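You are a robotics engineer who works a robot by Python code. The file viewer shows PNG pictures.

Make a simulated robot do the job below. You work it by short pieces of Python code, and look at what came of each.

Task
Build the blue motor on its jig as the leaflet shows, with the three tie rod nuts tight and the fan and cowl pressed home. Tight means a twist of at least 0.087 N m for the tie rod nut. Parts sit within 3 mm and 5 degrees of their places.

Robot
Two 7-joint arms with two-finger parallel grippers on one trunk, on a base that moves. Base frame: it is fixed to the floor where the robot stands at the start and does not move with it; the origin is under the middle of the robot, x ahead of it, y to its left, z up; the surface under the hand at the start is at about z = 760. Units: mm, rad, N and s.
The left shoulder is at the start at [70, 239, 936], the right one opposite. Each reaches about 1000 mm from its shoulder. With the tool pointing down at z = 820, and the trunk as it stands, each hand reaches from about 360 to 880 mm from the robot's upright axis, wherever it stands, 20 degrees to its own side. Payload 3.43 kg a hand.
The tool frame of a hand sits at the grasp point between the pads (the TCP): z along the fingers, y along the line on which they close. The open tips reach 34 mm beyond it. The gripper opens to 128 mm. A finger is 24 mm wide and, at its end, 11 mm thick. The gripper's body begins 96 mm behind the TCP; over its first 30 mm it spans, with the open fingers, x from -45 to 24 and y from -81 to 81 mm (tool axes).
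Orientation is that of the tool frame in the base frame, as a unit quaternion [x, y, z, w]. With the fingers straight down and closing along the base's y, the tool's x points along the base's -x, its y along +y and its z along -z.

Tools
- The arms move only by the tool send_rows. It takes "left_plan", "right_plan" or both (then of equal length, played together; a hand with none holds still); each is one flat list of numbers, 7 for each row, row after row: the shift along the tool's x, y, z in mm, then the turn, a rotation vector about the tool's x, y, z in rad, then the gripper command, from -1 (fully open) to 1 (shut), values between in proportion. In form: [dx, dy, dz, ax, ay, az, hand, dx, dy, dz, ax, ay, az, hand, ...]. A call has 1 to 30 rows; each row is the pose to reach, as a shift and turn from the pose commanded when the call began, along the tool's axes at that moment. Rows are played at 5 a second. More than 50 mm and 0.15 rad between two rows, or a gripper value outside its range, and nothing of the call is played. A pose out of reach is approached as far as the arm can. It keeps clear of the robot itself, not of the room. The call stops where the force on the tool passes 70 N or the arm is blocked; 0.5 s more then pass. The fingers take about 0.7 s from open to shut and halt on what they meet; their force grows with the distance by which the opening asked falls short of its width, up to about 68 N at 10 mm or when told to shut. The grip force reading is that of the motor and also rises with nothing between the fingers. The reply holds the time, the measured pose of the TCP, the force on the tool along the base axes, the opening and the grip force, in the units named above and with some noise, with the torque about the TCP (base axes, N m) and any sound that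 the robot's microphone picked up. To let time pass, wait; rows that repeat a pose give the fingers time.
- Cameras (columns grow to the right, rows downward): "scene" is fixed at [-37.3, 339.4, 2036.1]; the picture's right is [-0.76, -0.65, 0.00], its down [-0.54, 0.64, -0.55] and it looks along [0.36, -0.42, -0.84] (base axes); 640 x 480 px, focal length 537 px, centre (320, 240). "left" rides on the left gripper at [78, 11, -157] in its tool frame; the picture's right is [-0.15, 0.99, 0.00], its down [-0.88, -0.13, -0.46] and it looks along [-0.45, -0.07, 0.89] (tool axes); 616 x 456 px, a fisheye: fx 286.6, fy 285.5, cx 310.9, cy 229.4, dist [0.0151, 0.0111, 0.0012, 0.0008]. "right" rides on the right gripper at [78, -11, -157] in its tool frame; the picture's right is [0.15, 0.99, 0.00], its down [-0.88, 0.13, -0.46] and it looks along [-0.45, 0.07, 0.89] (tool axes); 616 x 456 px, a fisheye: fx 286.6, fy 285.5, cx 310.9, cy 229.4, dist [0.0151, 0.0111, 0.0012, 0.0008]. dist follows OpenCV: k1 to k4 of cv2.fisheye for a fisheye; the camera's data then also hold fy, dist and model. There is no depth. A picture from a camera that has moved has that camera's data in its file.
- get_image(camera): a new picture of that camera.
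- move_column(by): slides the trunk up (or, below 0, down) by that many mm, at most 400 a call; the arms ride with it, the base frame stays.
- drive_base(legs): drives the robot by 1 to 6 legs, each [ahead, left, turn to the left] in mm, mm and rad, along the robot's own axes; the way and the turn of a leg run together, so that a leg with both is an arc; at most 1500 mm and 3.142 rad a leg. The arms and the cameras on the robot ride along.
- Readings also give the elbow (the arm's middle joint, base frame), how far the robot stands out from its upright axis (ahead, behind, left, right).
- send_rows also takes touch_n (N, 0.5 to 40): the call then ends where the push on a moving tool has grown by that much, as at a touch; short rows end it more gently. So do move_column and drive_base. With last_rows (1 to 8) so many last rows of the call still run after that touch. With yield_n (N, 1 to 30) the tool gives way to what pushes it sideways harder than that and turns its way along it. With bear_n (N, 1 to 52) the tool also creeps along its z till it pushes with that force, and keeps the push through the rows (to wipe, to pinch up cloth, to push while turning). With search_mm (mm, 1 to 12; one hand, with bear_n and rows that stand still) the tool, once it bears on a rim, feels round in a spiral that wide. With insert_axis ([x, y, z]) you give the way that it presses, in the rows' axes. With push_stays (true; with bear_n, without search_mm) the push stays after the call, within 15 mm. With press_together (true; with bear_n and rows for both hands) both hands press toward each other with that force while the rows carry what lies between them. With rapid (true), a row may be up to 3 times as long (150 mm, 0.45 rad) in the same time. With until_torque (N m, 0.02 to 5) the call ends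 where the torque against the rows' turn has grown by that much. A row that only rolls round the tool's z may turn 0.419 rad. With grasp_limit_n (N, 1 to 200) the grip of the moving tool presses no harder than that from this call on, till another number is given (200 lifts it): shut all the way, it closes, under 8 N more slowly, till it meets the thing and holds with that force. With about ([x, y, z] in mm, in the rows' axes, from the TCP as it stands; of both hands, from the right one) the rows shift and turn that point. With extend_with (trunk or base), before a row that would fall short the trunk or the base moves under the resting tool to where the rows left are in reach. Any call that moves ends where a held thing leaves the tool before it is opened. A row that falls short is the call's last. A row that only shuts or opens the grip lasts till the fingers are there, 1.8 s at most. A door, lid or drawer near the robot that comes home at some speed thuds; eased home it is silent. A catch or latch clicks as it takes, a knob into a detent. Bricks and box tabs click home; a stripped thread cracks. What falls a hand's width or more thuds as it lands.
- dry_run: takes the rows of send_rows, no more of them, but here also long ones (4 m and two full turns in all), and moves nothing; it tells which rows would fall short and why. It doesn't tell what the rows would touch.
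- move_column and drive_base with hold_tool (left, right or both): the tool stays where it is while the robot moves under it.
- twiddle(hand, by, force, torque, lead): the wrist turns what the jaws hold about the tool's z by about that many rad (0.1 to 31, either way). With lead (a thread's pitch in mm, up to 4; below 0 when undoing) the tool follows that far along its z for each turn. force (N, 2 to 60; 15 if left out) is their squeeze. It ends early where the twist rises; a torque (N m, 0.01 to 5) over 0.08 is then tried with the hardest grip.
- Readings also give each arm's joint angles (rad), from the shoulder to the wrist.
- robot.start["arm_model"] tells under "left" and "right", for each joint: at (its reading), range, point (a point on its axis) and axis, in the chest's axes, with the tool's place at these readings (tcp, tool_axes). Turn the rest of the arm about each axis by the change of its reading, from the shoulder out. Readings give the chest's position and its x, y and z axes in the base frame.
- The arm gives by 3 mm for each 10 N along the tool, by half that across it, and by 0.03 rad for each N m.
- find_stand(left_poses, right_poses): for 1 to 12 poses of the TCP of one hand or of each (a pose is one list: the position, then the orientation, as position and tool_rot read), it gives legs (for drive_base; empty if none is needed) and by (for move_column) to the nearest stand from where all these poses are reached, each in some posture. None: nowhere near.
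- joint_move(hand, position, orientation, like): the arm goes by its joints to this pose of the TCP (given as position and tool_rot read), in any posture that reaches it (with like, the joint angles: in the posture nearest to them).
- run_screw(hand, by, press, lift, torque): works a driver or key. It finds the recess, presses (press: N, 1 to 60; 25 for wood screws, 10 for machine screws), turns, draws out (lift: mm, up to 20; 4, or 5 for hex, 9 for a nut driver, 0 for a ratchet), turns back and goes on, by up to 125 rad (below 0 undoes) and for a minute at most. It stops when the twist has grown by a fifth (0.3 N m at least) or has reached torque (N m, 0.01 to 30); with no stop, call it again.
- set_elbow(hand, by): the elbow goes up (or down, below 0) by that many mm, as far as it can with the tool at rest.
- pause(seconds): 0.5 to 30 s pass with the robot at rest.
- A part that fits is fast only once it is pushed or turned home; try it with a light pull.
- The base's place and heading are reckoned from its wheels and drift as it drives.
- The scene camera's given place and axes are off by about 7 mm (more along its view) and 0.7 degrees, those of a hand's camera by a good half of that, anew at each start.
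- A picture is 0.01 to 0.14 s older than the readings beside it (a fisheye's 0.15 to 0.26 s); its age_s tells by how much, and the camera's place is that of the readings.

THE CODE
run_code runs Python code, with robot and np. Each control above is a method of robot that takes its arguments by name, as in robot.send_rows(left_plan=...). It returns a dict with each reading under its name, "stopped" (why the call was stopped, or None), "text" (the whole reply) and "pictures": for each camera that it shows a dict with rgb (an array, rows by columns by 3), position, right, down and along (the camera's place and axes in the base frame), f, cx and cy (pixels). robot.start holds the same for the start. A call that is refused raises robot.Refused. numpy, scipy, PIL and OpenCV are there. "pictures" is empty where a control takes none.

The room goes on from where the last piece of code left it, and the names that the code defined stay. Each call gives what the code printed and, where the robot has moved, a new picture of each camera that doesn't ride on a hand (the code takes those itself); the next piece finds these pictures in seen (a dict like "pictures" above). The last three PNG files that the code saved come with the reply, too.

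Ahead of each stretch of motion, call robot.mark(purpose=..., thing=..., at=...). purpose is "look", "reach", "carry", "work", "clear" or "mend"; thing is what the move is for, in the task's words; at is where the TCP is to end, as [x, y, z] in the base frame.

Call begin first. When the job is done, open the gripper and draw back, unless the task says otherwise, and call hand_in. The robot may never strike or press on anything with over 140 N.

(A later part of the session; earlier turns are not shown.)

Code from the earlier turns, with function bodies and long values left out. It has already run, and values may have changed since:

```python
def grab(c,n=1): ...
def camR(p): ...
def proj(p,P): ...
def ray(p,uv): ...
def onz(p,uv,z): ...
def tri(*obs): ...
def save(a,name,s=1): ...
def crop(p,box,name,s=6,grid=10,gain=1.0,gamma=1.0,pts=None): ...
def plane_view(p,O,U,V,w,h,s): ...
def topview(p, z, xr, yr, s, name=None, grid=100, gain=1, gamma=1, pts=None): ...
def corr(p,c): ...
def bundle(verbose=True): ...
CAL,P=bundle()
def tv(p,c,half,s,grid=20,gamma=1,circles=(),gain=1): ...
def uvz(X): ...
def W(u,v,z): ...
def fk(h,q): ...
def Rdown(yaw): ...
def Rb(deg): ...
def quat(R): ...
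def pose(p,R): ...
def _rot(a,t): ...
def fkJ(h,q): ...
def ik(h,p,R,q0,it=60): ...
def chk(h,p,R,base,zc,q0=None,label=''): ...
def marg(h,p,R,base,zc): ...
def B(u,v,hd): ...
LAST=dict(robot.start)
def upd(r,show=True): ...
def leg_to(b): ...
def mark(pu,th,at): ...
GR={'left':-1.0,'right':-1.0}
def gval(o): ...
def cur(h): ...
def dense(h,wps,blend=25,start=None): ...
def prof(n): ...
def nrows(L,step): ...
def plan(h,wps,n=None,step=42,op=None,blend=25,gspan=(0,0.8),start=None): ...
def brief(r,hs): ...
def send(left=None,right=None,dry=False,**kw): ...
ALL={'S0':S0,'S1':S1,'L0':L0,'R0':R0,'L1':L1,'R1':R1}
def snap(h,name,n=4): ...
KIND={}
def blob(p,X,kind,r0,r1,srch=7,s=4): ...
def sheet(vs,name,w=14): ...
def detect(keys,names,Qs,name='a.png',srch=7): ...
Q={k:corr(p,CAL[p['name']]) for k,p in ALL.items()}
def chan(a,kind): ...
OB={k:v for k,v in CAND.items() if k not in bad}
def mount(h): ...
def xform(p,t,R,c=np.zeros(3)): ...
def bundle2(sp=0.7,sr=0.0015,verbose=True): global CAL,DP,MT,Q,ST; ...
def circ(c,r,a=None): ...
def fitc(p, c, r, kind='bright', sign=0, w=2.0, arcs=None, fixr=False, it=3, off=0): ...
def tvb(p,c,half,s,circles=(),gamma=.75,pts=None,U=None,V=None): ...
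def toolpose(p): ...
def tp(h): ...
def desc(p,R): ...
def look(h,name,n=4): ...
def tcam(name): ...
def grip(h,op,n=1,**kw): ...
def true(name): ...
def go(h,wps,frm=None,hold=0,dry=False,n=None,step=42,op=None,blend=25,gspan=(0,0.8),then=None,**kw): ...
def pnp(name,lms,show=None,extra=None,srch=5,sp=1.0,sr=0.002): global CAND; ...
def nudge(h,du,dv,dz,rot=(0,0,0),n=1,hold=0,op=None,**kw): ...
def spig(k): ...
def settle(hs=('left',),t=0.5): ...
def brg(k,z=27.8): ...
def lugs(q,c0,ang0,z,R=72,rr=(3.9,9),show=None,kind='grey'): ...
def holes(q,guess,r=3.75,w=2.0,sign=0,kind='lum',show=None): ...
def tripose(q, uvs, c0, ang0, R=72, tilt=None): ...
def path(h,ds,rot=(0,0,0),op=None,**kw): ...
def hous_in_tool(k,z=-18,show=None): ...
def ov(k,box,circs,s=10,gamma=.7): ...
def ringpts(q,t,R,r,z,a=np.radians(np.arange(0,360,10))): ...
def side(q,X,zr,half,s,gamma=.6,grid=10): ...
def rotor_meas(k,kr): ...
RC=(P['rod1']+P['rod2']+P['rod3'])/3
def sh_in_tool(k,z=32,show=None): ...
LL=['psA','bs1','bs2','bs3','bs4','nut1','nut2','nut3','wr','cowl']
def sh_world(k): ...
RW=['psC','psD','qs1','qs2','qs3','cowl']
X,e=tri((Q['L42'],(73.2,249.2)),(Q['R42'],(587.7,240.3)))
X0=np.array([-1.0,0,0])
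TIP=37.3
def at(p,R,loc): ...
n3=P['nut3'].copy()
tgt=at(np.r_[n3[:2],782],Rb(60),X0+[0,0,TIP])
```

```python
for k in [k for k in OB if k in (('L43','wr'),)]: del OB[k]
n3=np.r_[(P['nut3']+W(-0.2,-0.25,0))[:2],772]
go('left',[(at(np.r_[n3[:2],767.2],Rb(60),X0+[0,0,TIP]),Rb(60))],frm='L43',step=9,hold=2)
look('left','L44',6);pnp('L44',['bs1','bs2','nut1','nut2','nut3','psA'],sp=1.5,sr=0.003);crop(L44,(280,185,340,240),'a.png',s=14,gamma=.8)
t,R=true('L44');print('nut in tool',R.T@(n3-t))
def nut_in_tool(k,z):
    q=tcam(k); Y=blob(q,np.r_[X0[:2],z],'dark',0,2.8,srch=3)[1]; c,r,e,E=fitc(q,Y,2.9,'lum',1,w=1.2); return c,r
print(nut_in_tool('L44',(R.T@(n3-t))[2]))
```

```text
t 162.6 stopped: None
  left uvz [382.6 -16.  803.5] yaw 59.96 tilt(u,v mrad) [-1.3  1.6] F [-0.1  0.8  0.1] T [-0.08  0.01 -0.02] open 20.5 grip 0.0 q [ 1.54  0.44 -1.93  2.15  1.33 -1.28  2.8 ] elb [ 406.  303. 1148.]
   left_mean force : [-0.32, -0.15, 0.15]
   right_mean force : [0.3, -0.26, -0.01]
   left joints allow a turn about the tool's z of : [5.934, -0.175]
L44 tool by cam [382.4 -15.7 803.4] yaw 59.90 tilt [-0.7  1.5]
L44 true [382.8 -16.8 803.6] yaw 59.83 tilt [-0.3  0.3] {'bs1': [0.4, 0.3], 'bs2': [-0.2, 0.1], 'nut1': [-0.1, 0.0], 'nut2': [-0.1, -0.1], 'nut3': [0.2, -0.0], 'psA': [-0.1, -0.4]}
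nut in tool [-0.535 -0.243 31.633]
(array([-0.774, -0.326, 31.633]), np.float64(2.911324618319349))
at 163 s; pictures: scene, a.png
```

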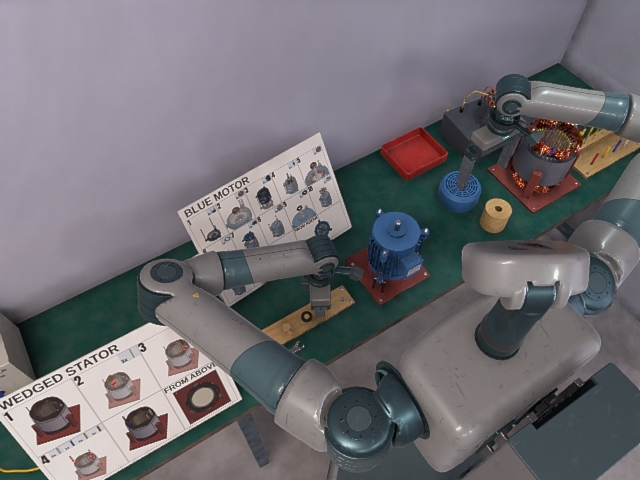

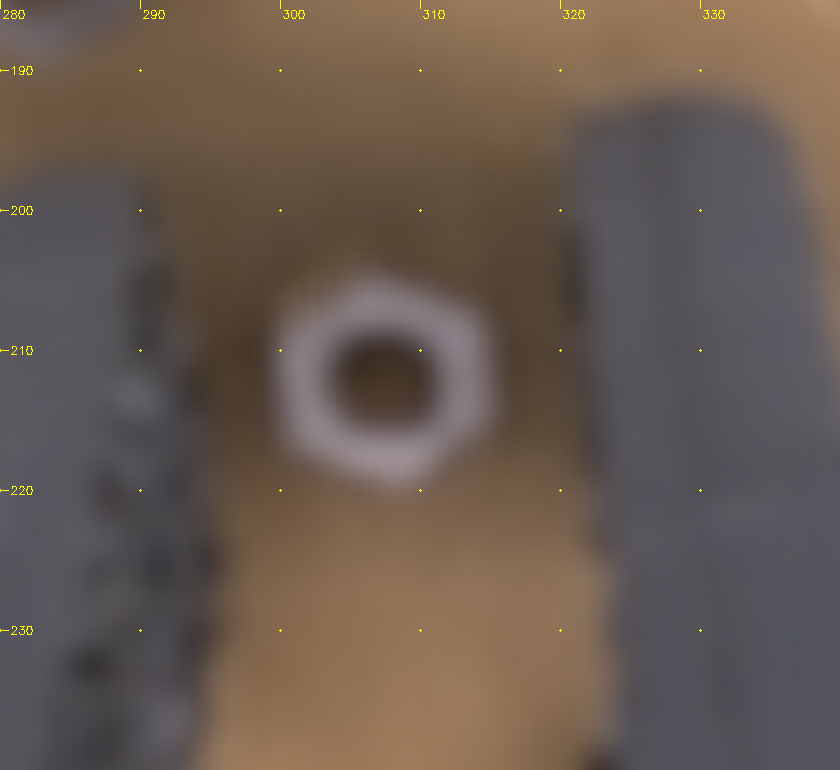

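```python
path('left',[(0,0,0.4,0),(0,0,0.4,0)],grasp_limit_n=20)
look('left','L45',4);pnp('L45',['bs1','bs2','nut1','nut2','psA'],sp=1.5,sr=0.003); zn=true('L45')[0][2]-772; print(zn,nut_in_tool('L45',zn))
ROD={1:W(460.8,-241.4,952.4),2:W(352.5,-178.8,952.4),3:W(352.8,-302.8,952.4)}
assert 7<LAST['left_opening']<11
tgt=at(ROD[1]+[0,0,22],Rb(60),X0+[0,0,TIP])
mark('carry','tie rod nut',tgt-[0,0,22])
p0=true('L45')[0]
go('left',[(p0+[0,0,70],Rb(60)),(W(440,-90,1020),Rb(60)),(tgt+[0,0,32],Rb(60)),(tgt,Rb(60))],frm='L45',blend=13,hold=2)
JL3=['psA','psB','psC','psD','bs1','bs2','nut1','nut2','cowl','qs1','qs2','wr']
look('left','L46',6);pnp('L46',JL3,show='c.png',sp=1.5,sr=0.003);save(L46['rgb'],'a.png',2);crop(L46,(280,165,340,235),'b.png',s=12,gamma=.8); print(nut_in_tool('L46',zn))
```

```text
t 164.0 stopped: None
  left uvz [382.1 -16.4 804.7] yaw 59.96 tilt(u,v mrad) [-2.2  5.9] F [0.9 0.3 0.8] T [0.01 0.01 0.  ] open 9.2 grip 17.1 q [ 1.54  0.44 -1.93  2.15  1.34 -1.28  2.8 ] elb [ 406.  304. 1150.]
   left joints allow a turn about the tool's z of : [5.934, -0.175]
L45 tool by cam [384.1 -15.9 804.9] yaw 59.95 tilt [-3.2  4.5]
L45 true [383.  -17.3 803.4] yaw 59.82 tilt [-4.1  3. ] {'bs1': [0.2, 0.2], 'bs2': [-0.1, 0.1], 'nut1': [-0.0, 0.1], 'nut2': [0.0, -0.3], 'psA': [-0.1, -0.3]}
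31.36606515656831 (array([-1.147, -0.477, 31.366]), np.float64(3.0477975482309585))
t 167.2 stopped: None
  left uvz [ 457.7 -242.5 1012.9] yaw 59.96 tilt(u,v mrad) [5.9 2.2] F [-0.4  0.6 -0.2] T [ 0.03 -0.02  0.  ] open 9.2 grip 16.8 q [ 1.83 -0.05 -1.66  1.54  1.83 -1.48  2.61] elb [ 418.   98. 1276.]
   left_mean force : [0.32, -0.24, -0.52]
   right_mean force : [-0.01, -0.05, 0.01]
   left joints allow a turn about the tool's z of : [5.585, -0.698]
L46 tool by cam [ 460.1 -240.9 1011.5] yaw 59.97 tilt [2.1 1.7]
L46 true [ 460.4 -241.5 1010.6] yaw 59.97 tilt [2.4 0.4] {'psC': [0.5, 0.7], 'psD': [0.0, -3.3], 'bs1': [-1.8, -0.1], 'bs2': [-0.8, -2.2], 'nut1': [-0.0, 0.0], 'nut2': [0.9, 1.4]}
(array([-0.989, -0.314, 31.366]), np.float64(3.0565007334168133))
at 167 s; pictures: scene, c.png, a.png, b.png
```

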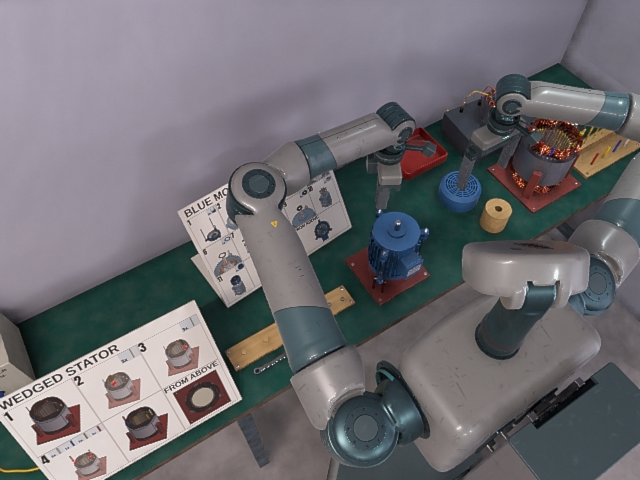

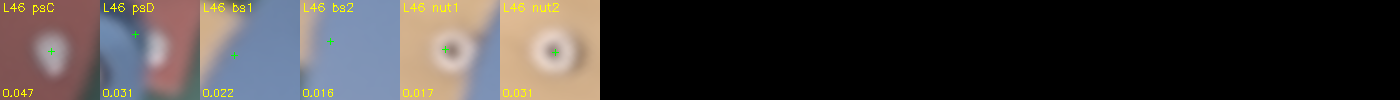

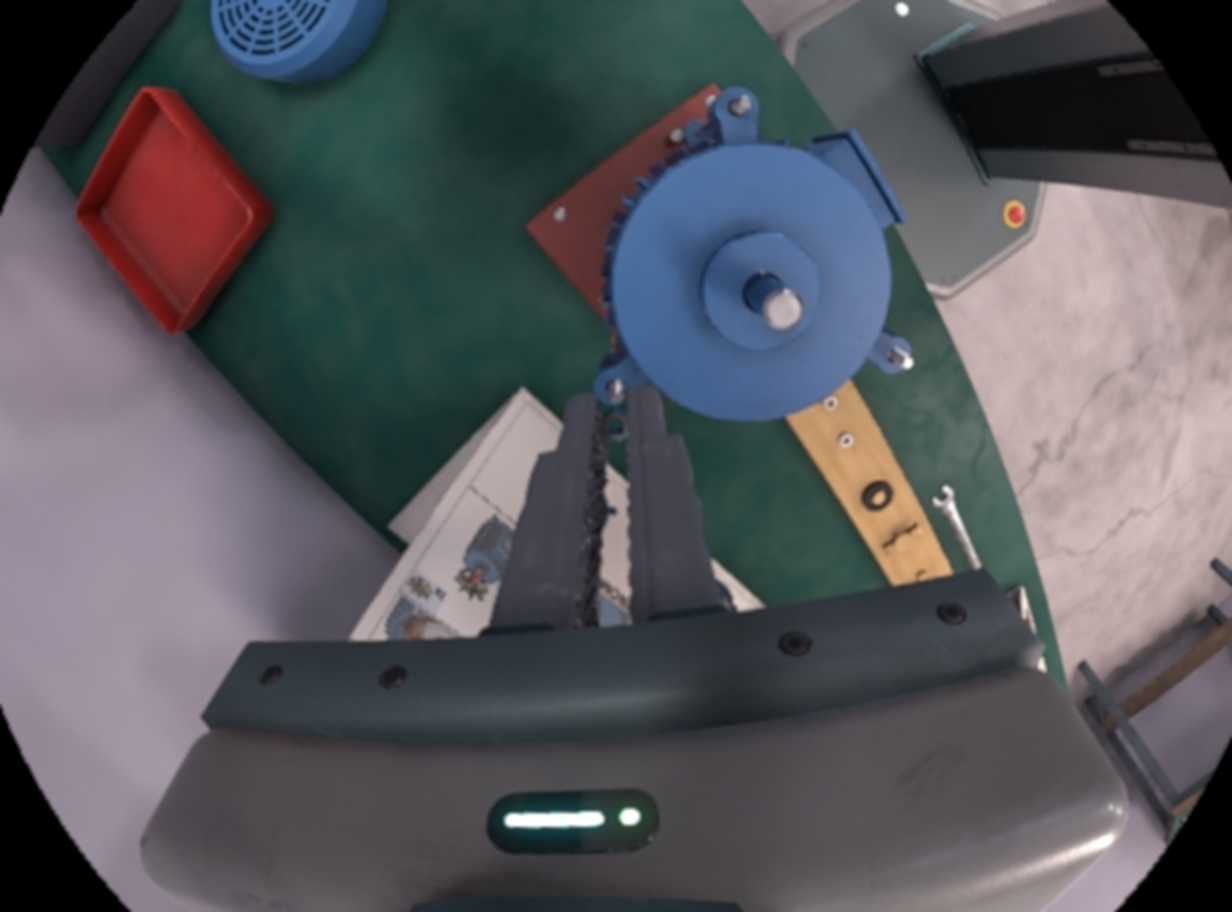

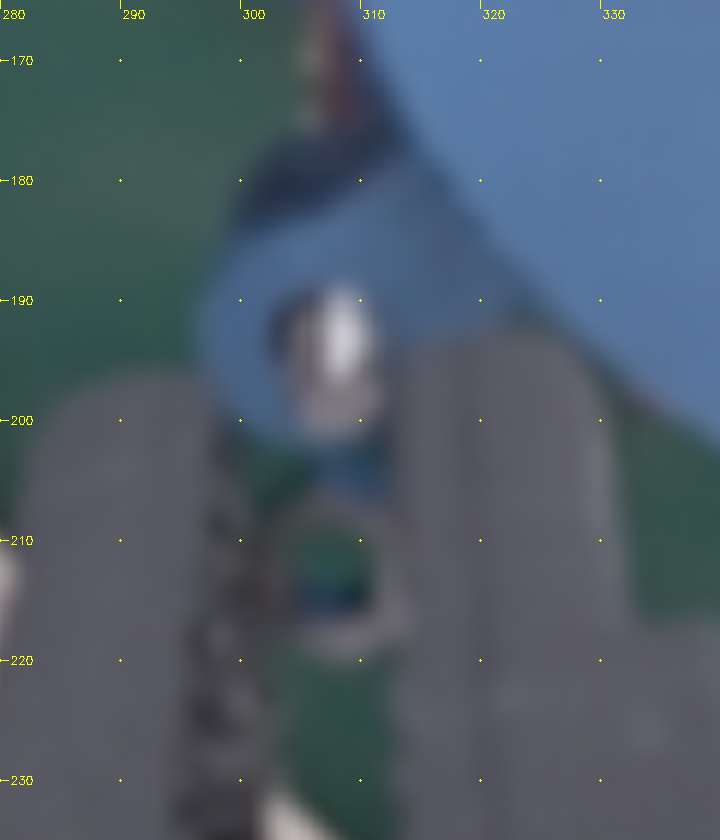

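```python
for k in [k for k in OB if k[0] in ('L45','L46')]: del OB[k]
P['shaft']=W(389.5,-241.1,985.3); KIND['shaft']=('bright',0,7)
for i in ROD: P['r%d'%i]=ROD[i]
def tiles(k,names,half=9,s=16,r=3):
    return np.hstack([tvb(Q[k],P[n],half,s,(7 if n=='shaft' else r,),gamma=1) for n in names])
pnp('L46',['psC','nut2','shaft'],sp=1.5,sr=0.003)
save(tiles('L46',['r1','r2','r3','shaft'],10,18),'a.png')
look('right','R46',6);pnp('R46',RW,sp=1.5,sr=0.003);save(side(Q['R46'],ROD[1],(925,1000),30,10,gamma=.8),'b.png')
```

```text
L46 true [ 459.7 -240.8 1012.8] yaw 59.93 tilt [4.3 2.7] {'psC': [-0.1, 0.0], 'nut2': [-0.0, 0.1], 'shaft': [0.1, -0.1]}
R46 tool by cam [ 400.6 -519.1 1002.6] yaw 0.04 tilt [1.7 2.8]
R46 true [ 400.9 -518.7 1002. ] yaw -0.02 tilt [2.3 1.5] {'psC': [-0.1, 0.3], 'psD': [-0.2, -0.1], 'qs1': [0.1, -0.1], 'qs2': [0.3, 0.5], 'qs3': [-0.2, -0.2], 'cowl': [-0.0, -0.2]}
at 167 s; pictures: a.png, b.png
```

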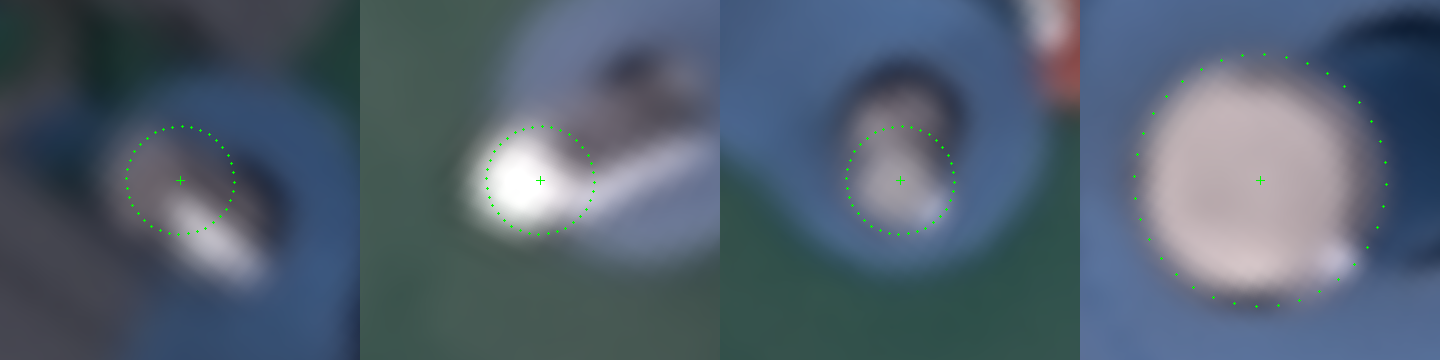

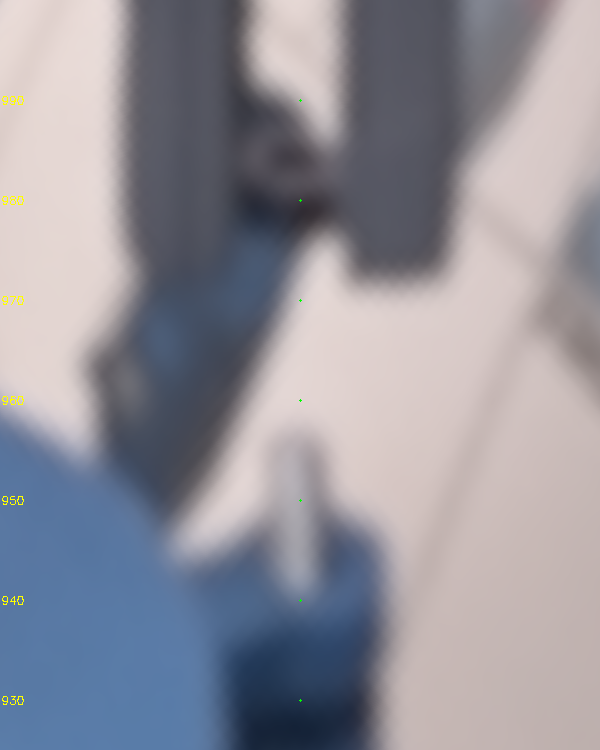

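```python
path('left',[(0.65,-0.5,z) for z in (-3,-9,-15,-19,-20.5,-20.5,-20.5)])
look('left','L47',6);pnp('L47',['psC','nut2','shaft'],sp=1.5,sr=0.003)
look('right','R47',6);pnp('R47',RW,sp=1.5,sr=0.003)
t,R=true('L47');print(uvz(t+R@[-1,-0.35,37]))
save(np.hstack([crop(L47,(280,175,340,237.5),None,s=12,gamma=.8),side(Q['R47'],ROD[1],(925,1000),30,10,gamma=.8)]),'b.png')
save(tiles('L47',['r1','r2','r3','shaft'],10,18),'a.png')
```

```text
t 168.6 stopped: None
  left uvz [ 460.2 -241.8  991.6] yaw 59.96 tilt(u,v mrad) [5.9 2.2] F [ 0.2 -1.  -0.1] T [-0.    0.01  0.  ] open 9.2 grip 17.2 q [ 1.8  -0.05 -1.68  1.54  1.8  -1.45  2.61] elb [ 422.   96. 1262.]
   left_mean force : [-0.26, -0.05, -0.23]
   right_mean force : [0.13, 0.02, 0.21]
   left joints allow a turn about the tool's z of : [5.585, -0.698]
L47 tool by cam [ 460.7 -241.4  992.3] yaw 59.93 tilt [ 3.2 -0.6]
L47 true [ 460.9 -241.4  991.9] yaw 59.99 tilt [6.3 1.1] {'psC': [-0.0, 0.2], 'nut2': [-0.0, 0.0], 'shaft': [0.0, -0.1]}
R47 tool by cam [ 400.7 -519.1 1002.4] yaw 0.03 tilt [1.5 2.8]
R47 true [ 400.8 -519.3 1001.6] yaw -0.08 tilt [1.3 2. ] {'psC': [-0.1, 0.5], 'psD': [-0.1, -0.2], 'qs1': [0.1, 0.0], 'qs2': [0.2, 0.1], 'qs3': [-0.2, -0.1], 'cowl': [0.0, -0.1]}
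[ 461.9 -240.6  954.9]
at 169 s; pictures: scene, b.png, a.png
```

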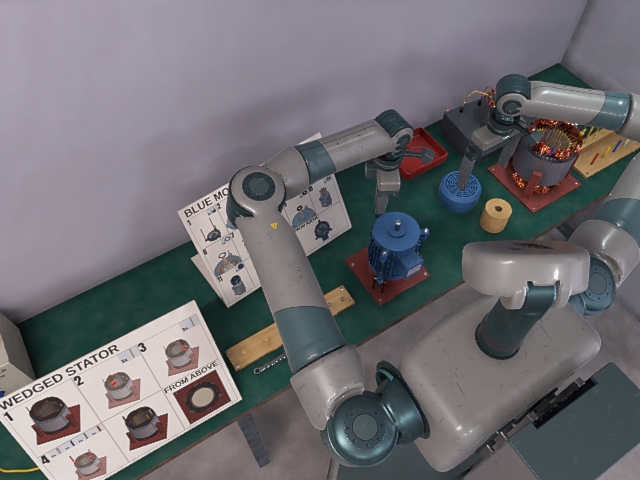

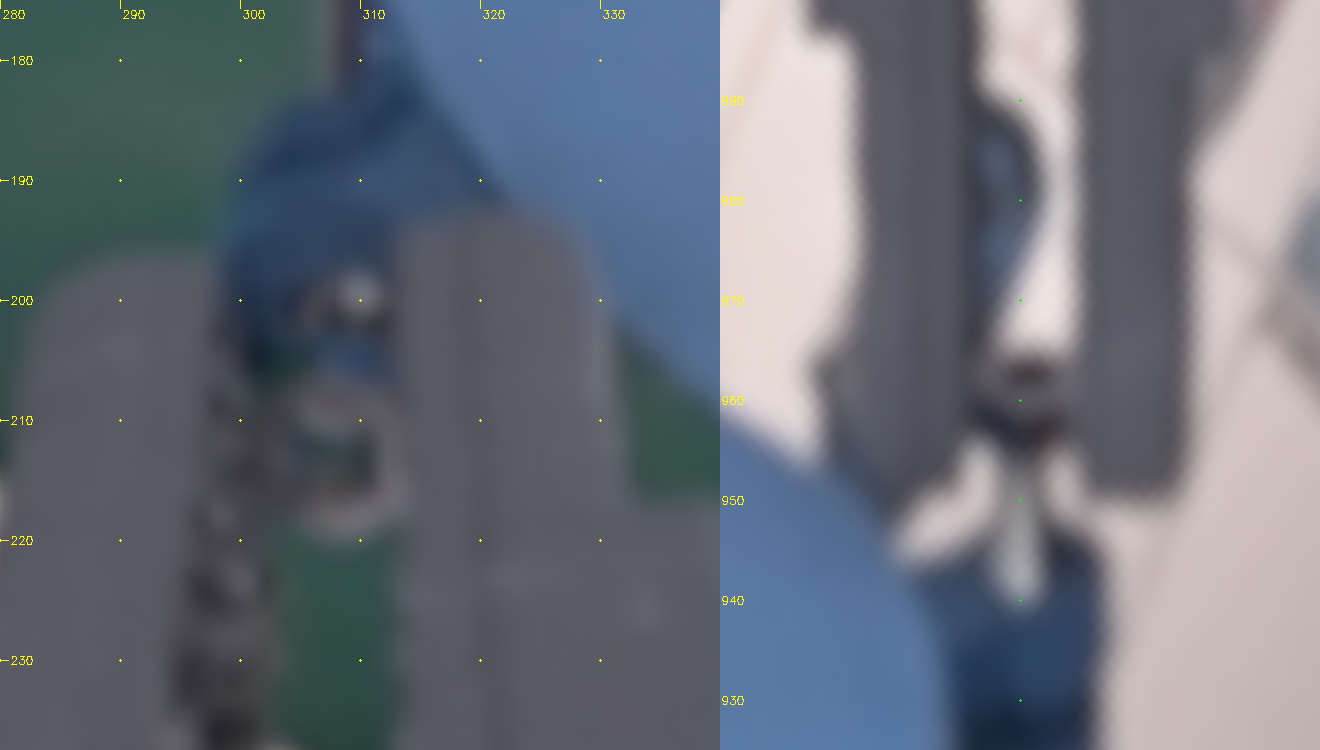

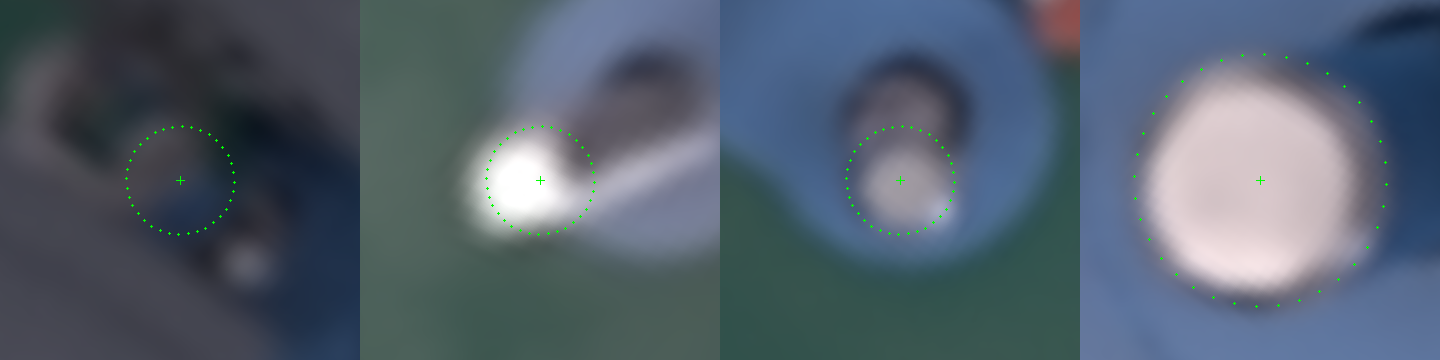

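```python
path('left',[(-0.5,0,z) for z in (-0.8,-1.6,-2.3,-3,-3.6,-4.2,-4.2,-4.2,-4.2)],touch_n=6)
look('left','L48',6);pnp('L48',['psC','nut2','shaft'],sp=1.5,sr=0.003)
look('right','R48',6);pnp('R48',RW,sp=1.5,sr=0.003)
t,R=true('L48');print(uvz(t+R@[-1,-0.35,37]))
save(np.hstack([crop(L48,(280,175,340,237.5),None,s=12,gamma=.8),side(Q['R48'],ROD[1],(925,1000),30,10,gamma=.8)]),'b.png')
```

```text
t 170.6 stopped: None
  left uvz [ 459.4 -241.3  987.5] yaw 59.96 tilt(u,v mrad) [4.4 1. ] F [-0.2 -0.4  0. ] T [0.   0.05 0.03] open 9.2 grip 16.9 q [ 1.79 -0.05 -1.69  1.55  1.79 -1.45  2.62] elb [ 420.   97. 1263.]
   left_mean force : [0.08, 0.04, 0.08]
   right_mean force : [-0.49, 0.12, -0.02]
   left joints allow a turn about the tool's z of : [5.585, -0.349]
L48 tool by cam [ 460.1 -242.5  988.7] yaw 59.89 tilt [ 3.5 -0.4]
L48 true [ 459.9 -242.1  987.7] yaw 59.90 tilt [4.3 1.3] {'psC': [0.1, 0.1], 'nut2': [-0.1, 0.0], 'shaft': [-0.0, -0.1]}
R48 tool by cam [ 400.6 -519.2 1002.4] yaw 0.03 tilt [1.5 2.8]
R48 true [ 400.8 -519.3 1001.6] yaw -0.07 tilt [1.4 2.2] {'psC': [-0.1, 0.5], 'psD': [-0.1, -0.2], 'qs1': [0.1, -0.0], 'qs2': [0.2, 0.1], 'qs3': [-0.2, -0.1], 'cowl': [0.0, -0.1]}
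[ 460.9 -241.4  950.7]
at 171 s; pictures: scene, b.png
```

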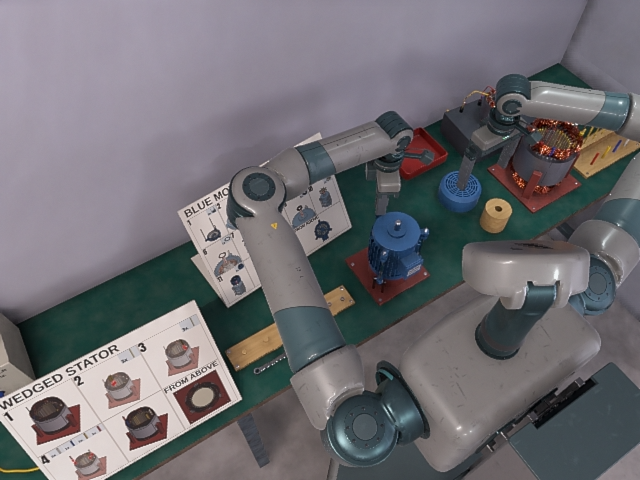

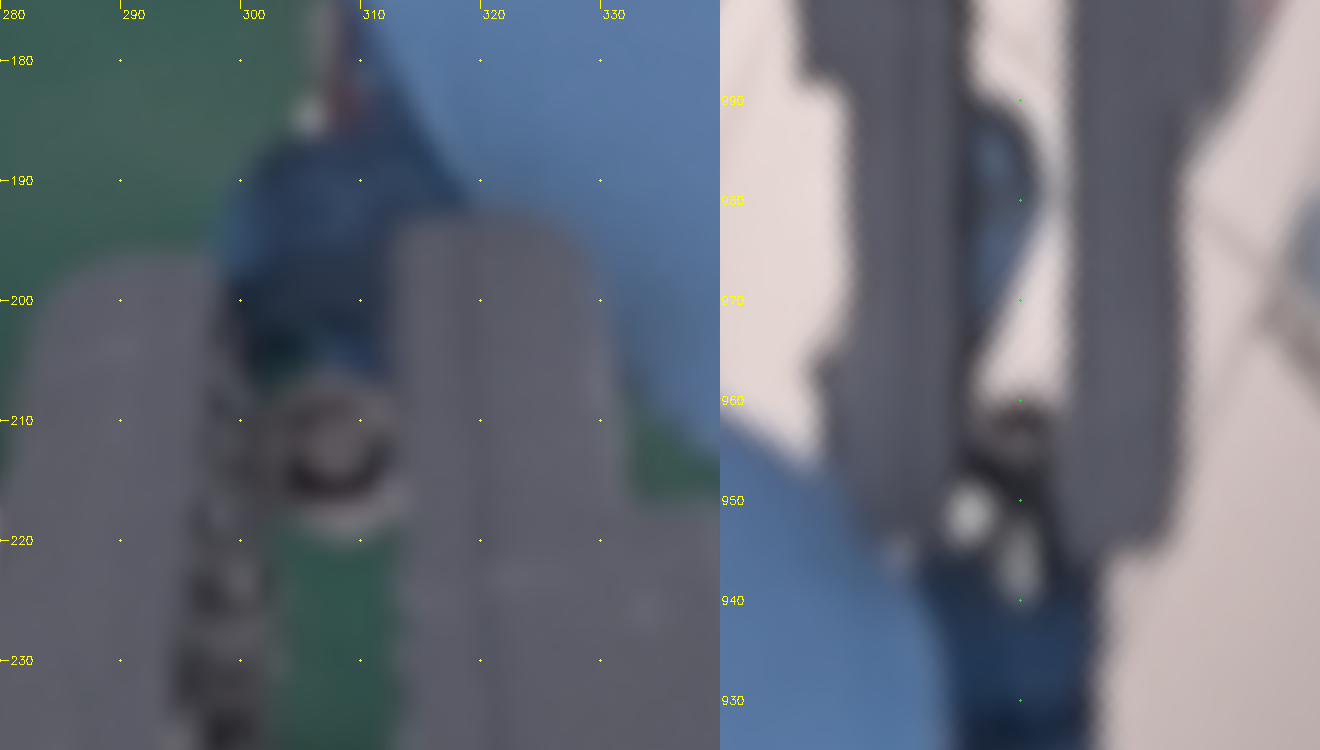

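```python
path('left',[(0,0,z) for z in (-0.7,-1.4,-2.0,-2.6,-3.2,-3.2,-3.2,-3.2)],touch_n=8)
def nutview(i,n,lms=('psC','nut2','shaft'),img='b.png'):
    L='L%d'%i;Rr='R%d'%i
    look('left',L,6);pnp(L,list(lms),sp=1.5,sr=0.003)
    look('right',Rr,6);Q[Rr]=dict(Q['R48'],rgb=ALL[Rr]['rgb'])
    t,R=true(L);print('tip centre',uvz(t+R@[-1,-0.35,TIP]))
    save(np.hstack([crop(ALL[L],(280,175,340,237.5),None,s=12,gamma=.8),side(Q[Rr],ROD[n],(925,1000),30,10,gamma=.8)]),img)
nutview(49,1)
```

```text
t 172.4 stopped: None
  left uvz [ 458.8 -240.9  985. ] yaw 59.96 tilt(u,v mrad) [ 5.6 -0.6] F [0.9 0.8 1.5] T [-0.04  0.02 -0.02] open 9.2 grip 16.6 q [ 1.79 -0.05 -1.69  1.55  1.79 -1.44  2.62] elb [ 423.   95. 1260.]
   left_mean force : [0.85, 0.14, 0.92]
   right_mean force : [0.27, 0.24, 0.31]
   left joints allow a turn about the tool's z of : [5.585, -0.349]
L49 tool by cam [ 459.4 -241.2  985.2] yaw 59.94 tilt [4.7 0. ]
L49 true [ 460.  -241.5  984.9] yaw 59.92 tilt [5.4 0.8] {'psC': [0.0, 0.0], 'nut2': [-0.0, 0.0], 'shaft': [-0.0, -0.0]}
R49 tool by cam [ 400.7 -519.2 1002.3] yaw 0.03 tilt [1.4 2.7]
tip centre [ 461.  -240.7  947.6]
at 172 s; pictures: scene, b.png
```

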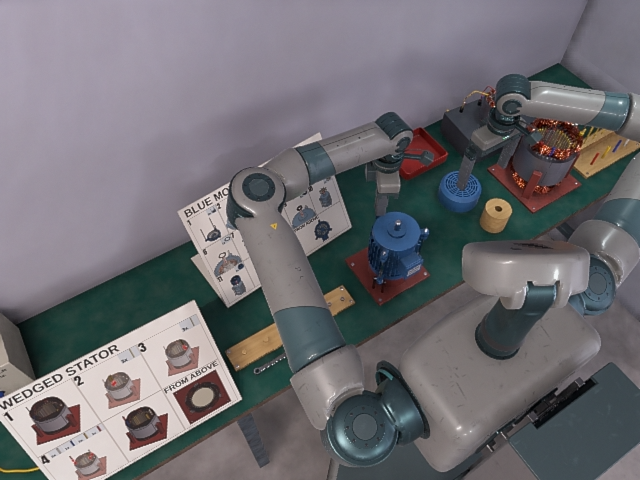

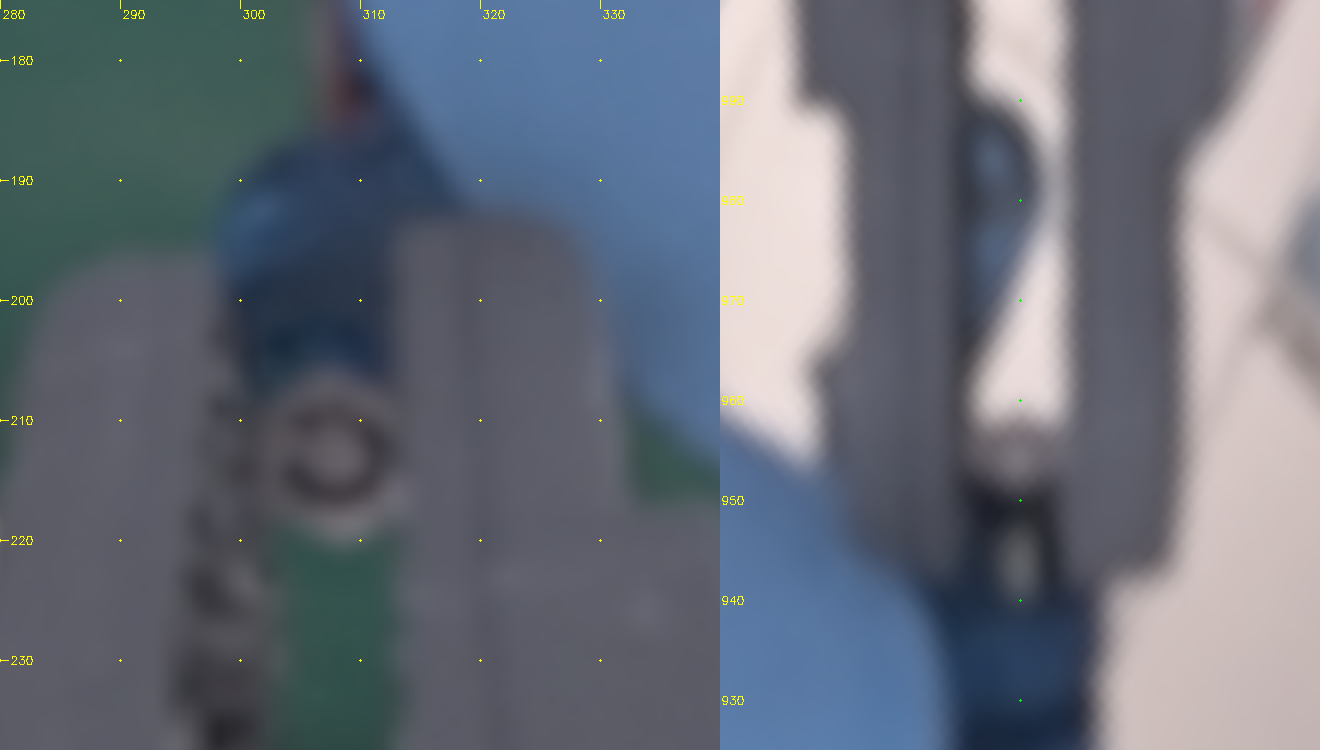

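```python
def roll(h,seq,about=None,**kw):
    # seq: (angle about tool z, down mm, opening or None[, dx, dy]) cumulative
    rows=np.array([[s[3] if len(s)>3 else 0,s[4] if len(s)>4 else 0,s[1],0,0,s[0],GR[h] if s[2] is None else gval(s[2])] for s in seq],float)
    if about is not None: kw['about']=[float(x) for x in about]
    return send(**{h:rows},**kw)
mark('work','tie rod nut',ROD[1]+[0,0,28])
a=np.pi/3
roll('left',[(0.0,-0.9,None),(a*0.2,-0.9,None),(a*0.5,-0.9,None),(a*0.8,-0.9,None),(a,-0.9,None),(a,-0.9,None),(a,-0.9,None)])
nutview(50,1,('psA','psB','psD','psC','bs1','bs2','nut1','nut2','cowl','shaft'))
save(L50['rgb'],'a.png',2)
```

```text
t 174.0 stopped: None
  left uvz [ 459.4 -241.8  985.5] yaw 0.29 tilt(u,v mrad) [ 0.3 -2. ] F [-2.6 -0.5 -0.6] T [-0.02  0.09  0.  ] open 9.2 grip 16.4 q [ 1.74 -0.04 -1.64  1.55  1.74 -1.5   1.58] elb [ 422.   99. 1240.]
   left_mean force : [-1.71, 0.38, -0.77]
   right_mean force : [0.36, -0.22, -0.25]
   left joints allow a turn about the tool's z of : [4.538, -1.396]
L50 tool by cam [ 458.8 -240.   984.9] yaw 0.33 tilt [-1.7 -1.1]
L50 true [ 459.7 -241.4  984.5] yaw 1.02 tilt [-1.2 -2. ] {'psB': [-0.7, 0.8], 'bs1': [0.6, -0.0], 'bs2': [-0.2, -0.4], 'nut1': [0.2, -0.0], 'nut2': [-0.0, -0.2], 'cowl': [0.2, 0.2], 'shaft': [-0.0, 0.0]}
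R50 tool by cam [ 400.3 -519.4 1002.5] yaw 0.01 tilt [1.9 3. ]
tip centre [ 460.7 -241.8  947.2]
at 174 s; pictures: scene, b.png, a.png
```

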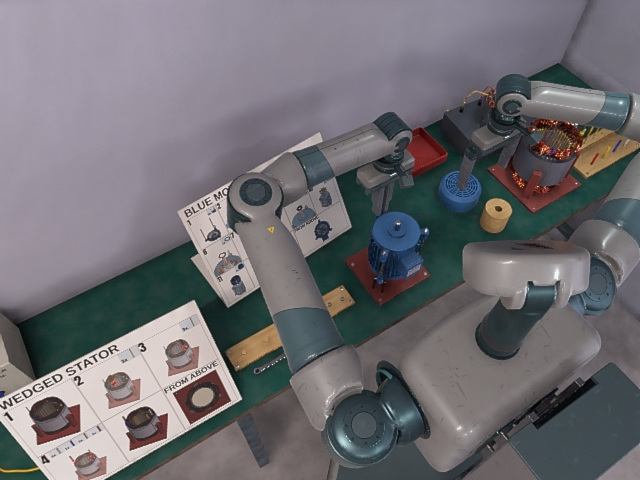

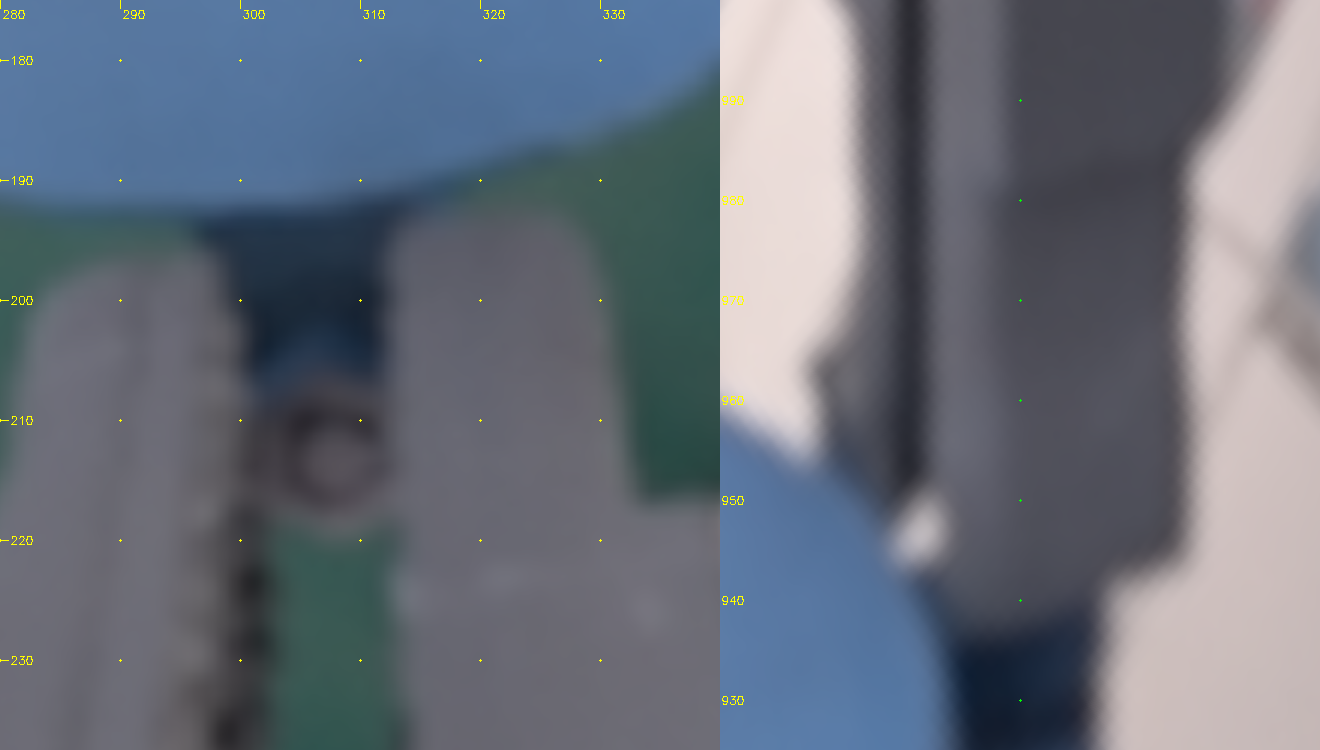

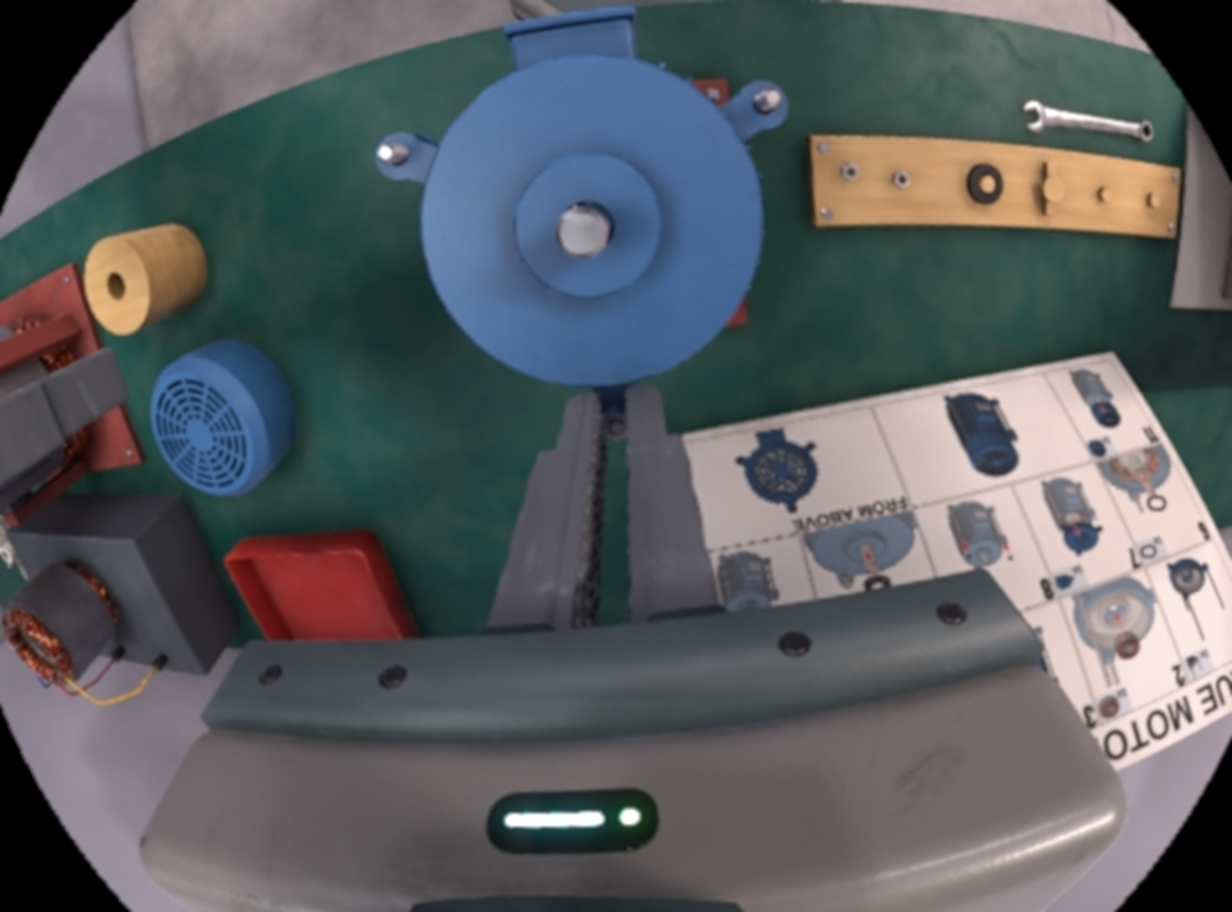

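```python
for k in [k for k in OB if k[0] in ('L50',)]: del OB[k]
path('left',[(-0.3,0,z) for z in (-0.8,-1.6,-2.4,-3.0,-3.0,-3.0,-3.0)],touch_n=9)
N1=('bs1','bs2','nut1','nut2','cowl','wr','qs1')
nutview(51,1,N1)
```

```text
t 175.6 stopped: None
  left uvz [ 459.3 -241.8  985.4] yaw 0.18 tilt(u,v mrad) [2.  0.3] F [ 0.3 -1.   3.9] T [ 0.02 -0.03 -0.01] open 9.2 grip 17.9 q [ 1.74 -0.04 -1.64  1.55  1.74 -1.5   1.59] elb [ 427.   98. 1238.]
   left_mean force : [-0.06, -1.21, 4.63]
   right_mean force : [-0.07, -0.14, -0.14]
   left joints allow a turn about the tool's z of : [4.538, -1.396]
L51 tool by cam [ 460.  -241.2  985.3] yaw 0.34 tilt [ 1.8 -2.9]
L51 true [ 459.8 -241.1  984.7] yaw 0.30 tilt [ 1.2 -3.1] {'bs1': [0.3, 0.1], 'bs2': [-0.2, -0.1], 'nut1': [0.1, 0.1], 'nut2': [-0.2, 0.0], 'cowl': [0.0, -0.1], 'wr': [-0.0, -0.0], 'qs1': [-0.0, 0.0]}
R51 tool by cam [ 400.5 -519.3 1002.3] yaw 0.02 tilt [1.6 2.8]
tip centre [ 460.8 -241.6  947.4]
at 176 s; pictures: scene, b.png
```

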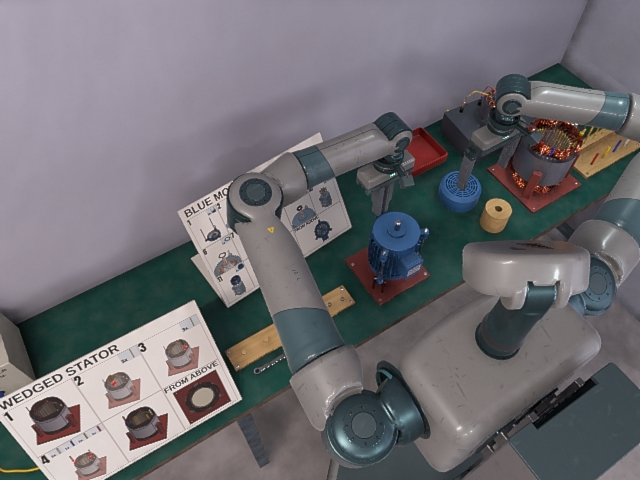

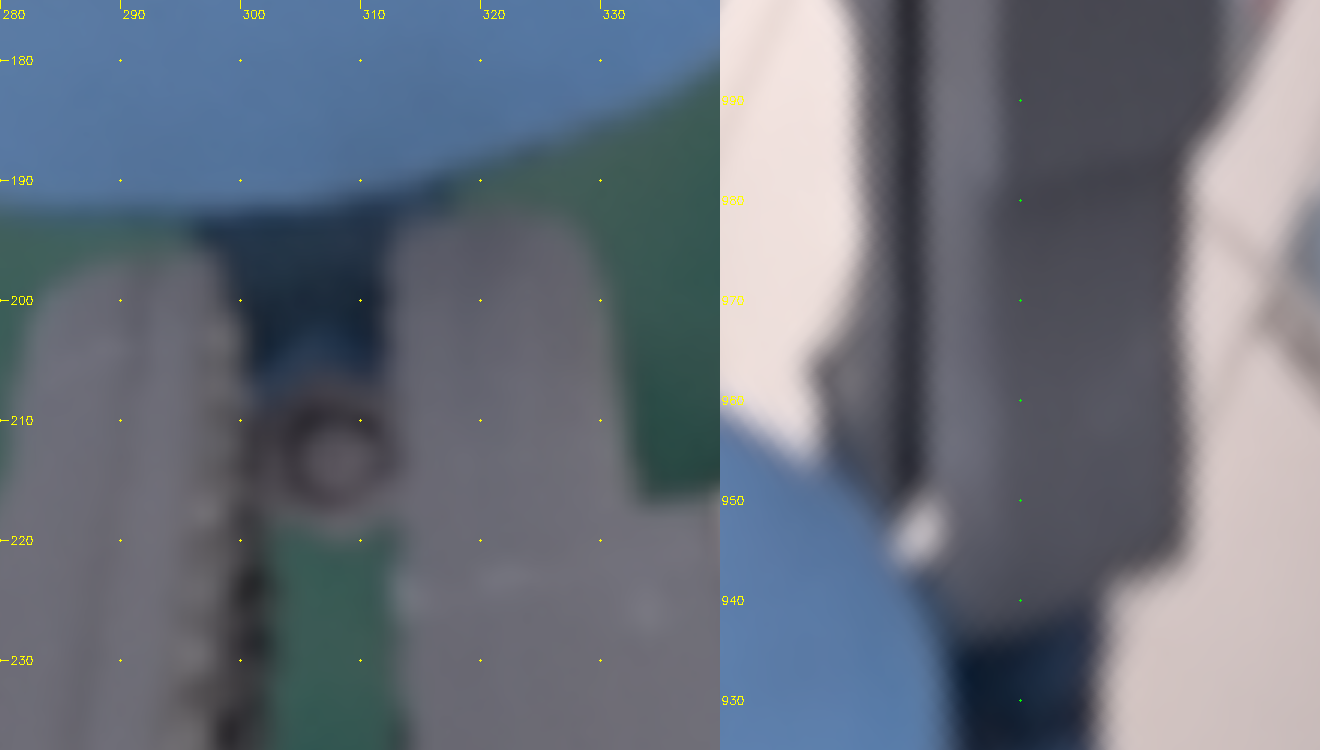

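```python
D=np.radians
def ramp(a0,a1,mx=0.41):
    n=1
    while True:
        v=np.minimum(np.minimum(np.arange(1,n+1),np.arange(n,0,-1)),2.0) if n>3 else np.ones(n); f=np.cumsum(v)/v.sum()
        if np.diff(np.r_[0,f]).max()*abs(a1-a0)<=mx: return a0+(a1-a0)*f,f
        n+=1
roll('left',[(0,-2.2,17),(0,-4.8,17)]+[(a,-4.8,17) for a in ramp(0,-D(60))[0]]+[(-D(60),-4.8,0)],grasp_limit_n=16)
nutview(52,1)
```

```text
t 177.7 stopped: None
  left uvz [ 458.6 -241.7  987.4] yaw 60.32 tilt(u,v mrad) [ 5.6 -0.6] F [ 0.8 -0.1  0.4] T [ 0.01 -0.02 -0.04] open 9.1 grip 21.9 q [ 1.79 -0.05 -1.69  1.55  1.78 -1.45  2.63] elb [ 423.   99. 1259.]
   left joints allow a turn about the tool's z of : [5.585, -0.349]
L52 tool by cam [ 460.2 -241.2  987.6] yaw 60.36 tilt [ 5.6 -1.3]
L52 true [ 459.7 -241.3  987.1] yaw 60.24 tilt [ 6.4 -1.2] {'psC': [0.1, 0.0], 'nut2': [-0.2, 0.1], 'shaft': [0.0, -0.1]}
R52 tool by cam [ 400.8 -519.4 1002.1] yaw 0.02 tilt [1.4 2.8]
tip centre [ 460.7 -240.6  949.8]
at 178 s; pictures: scene, b.png
```

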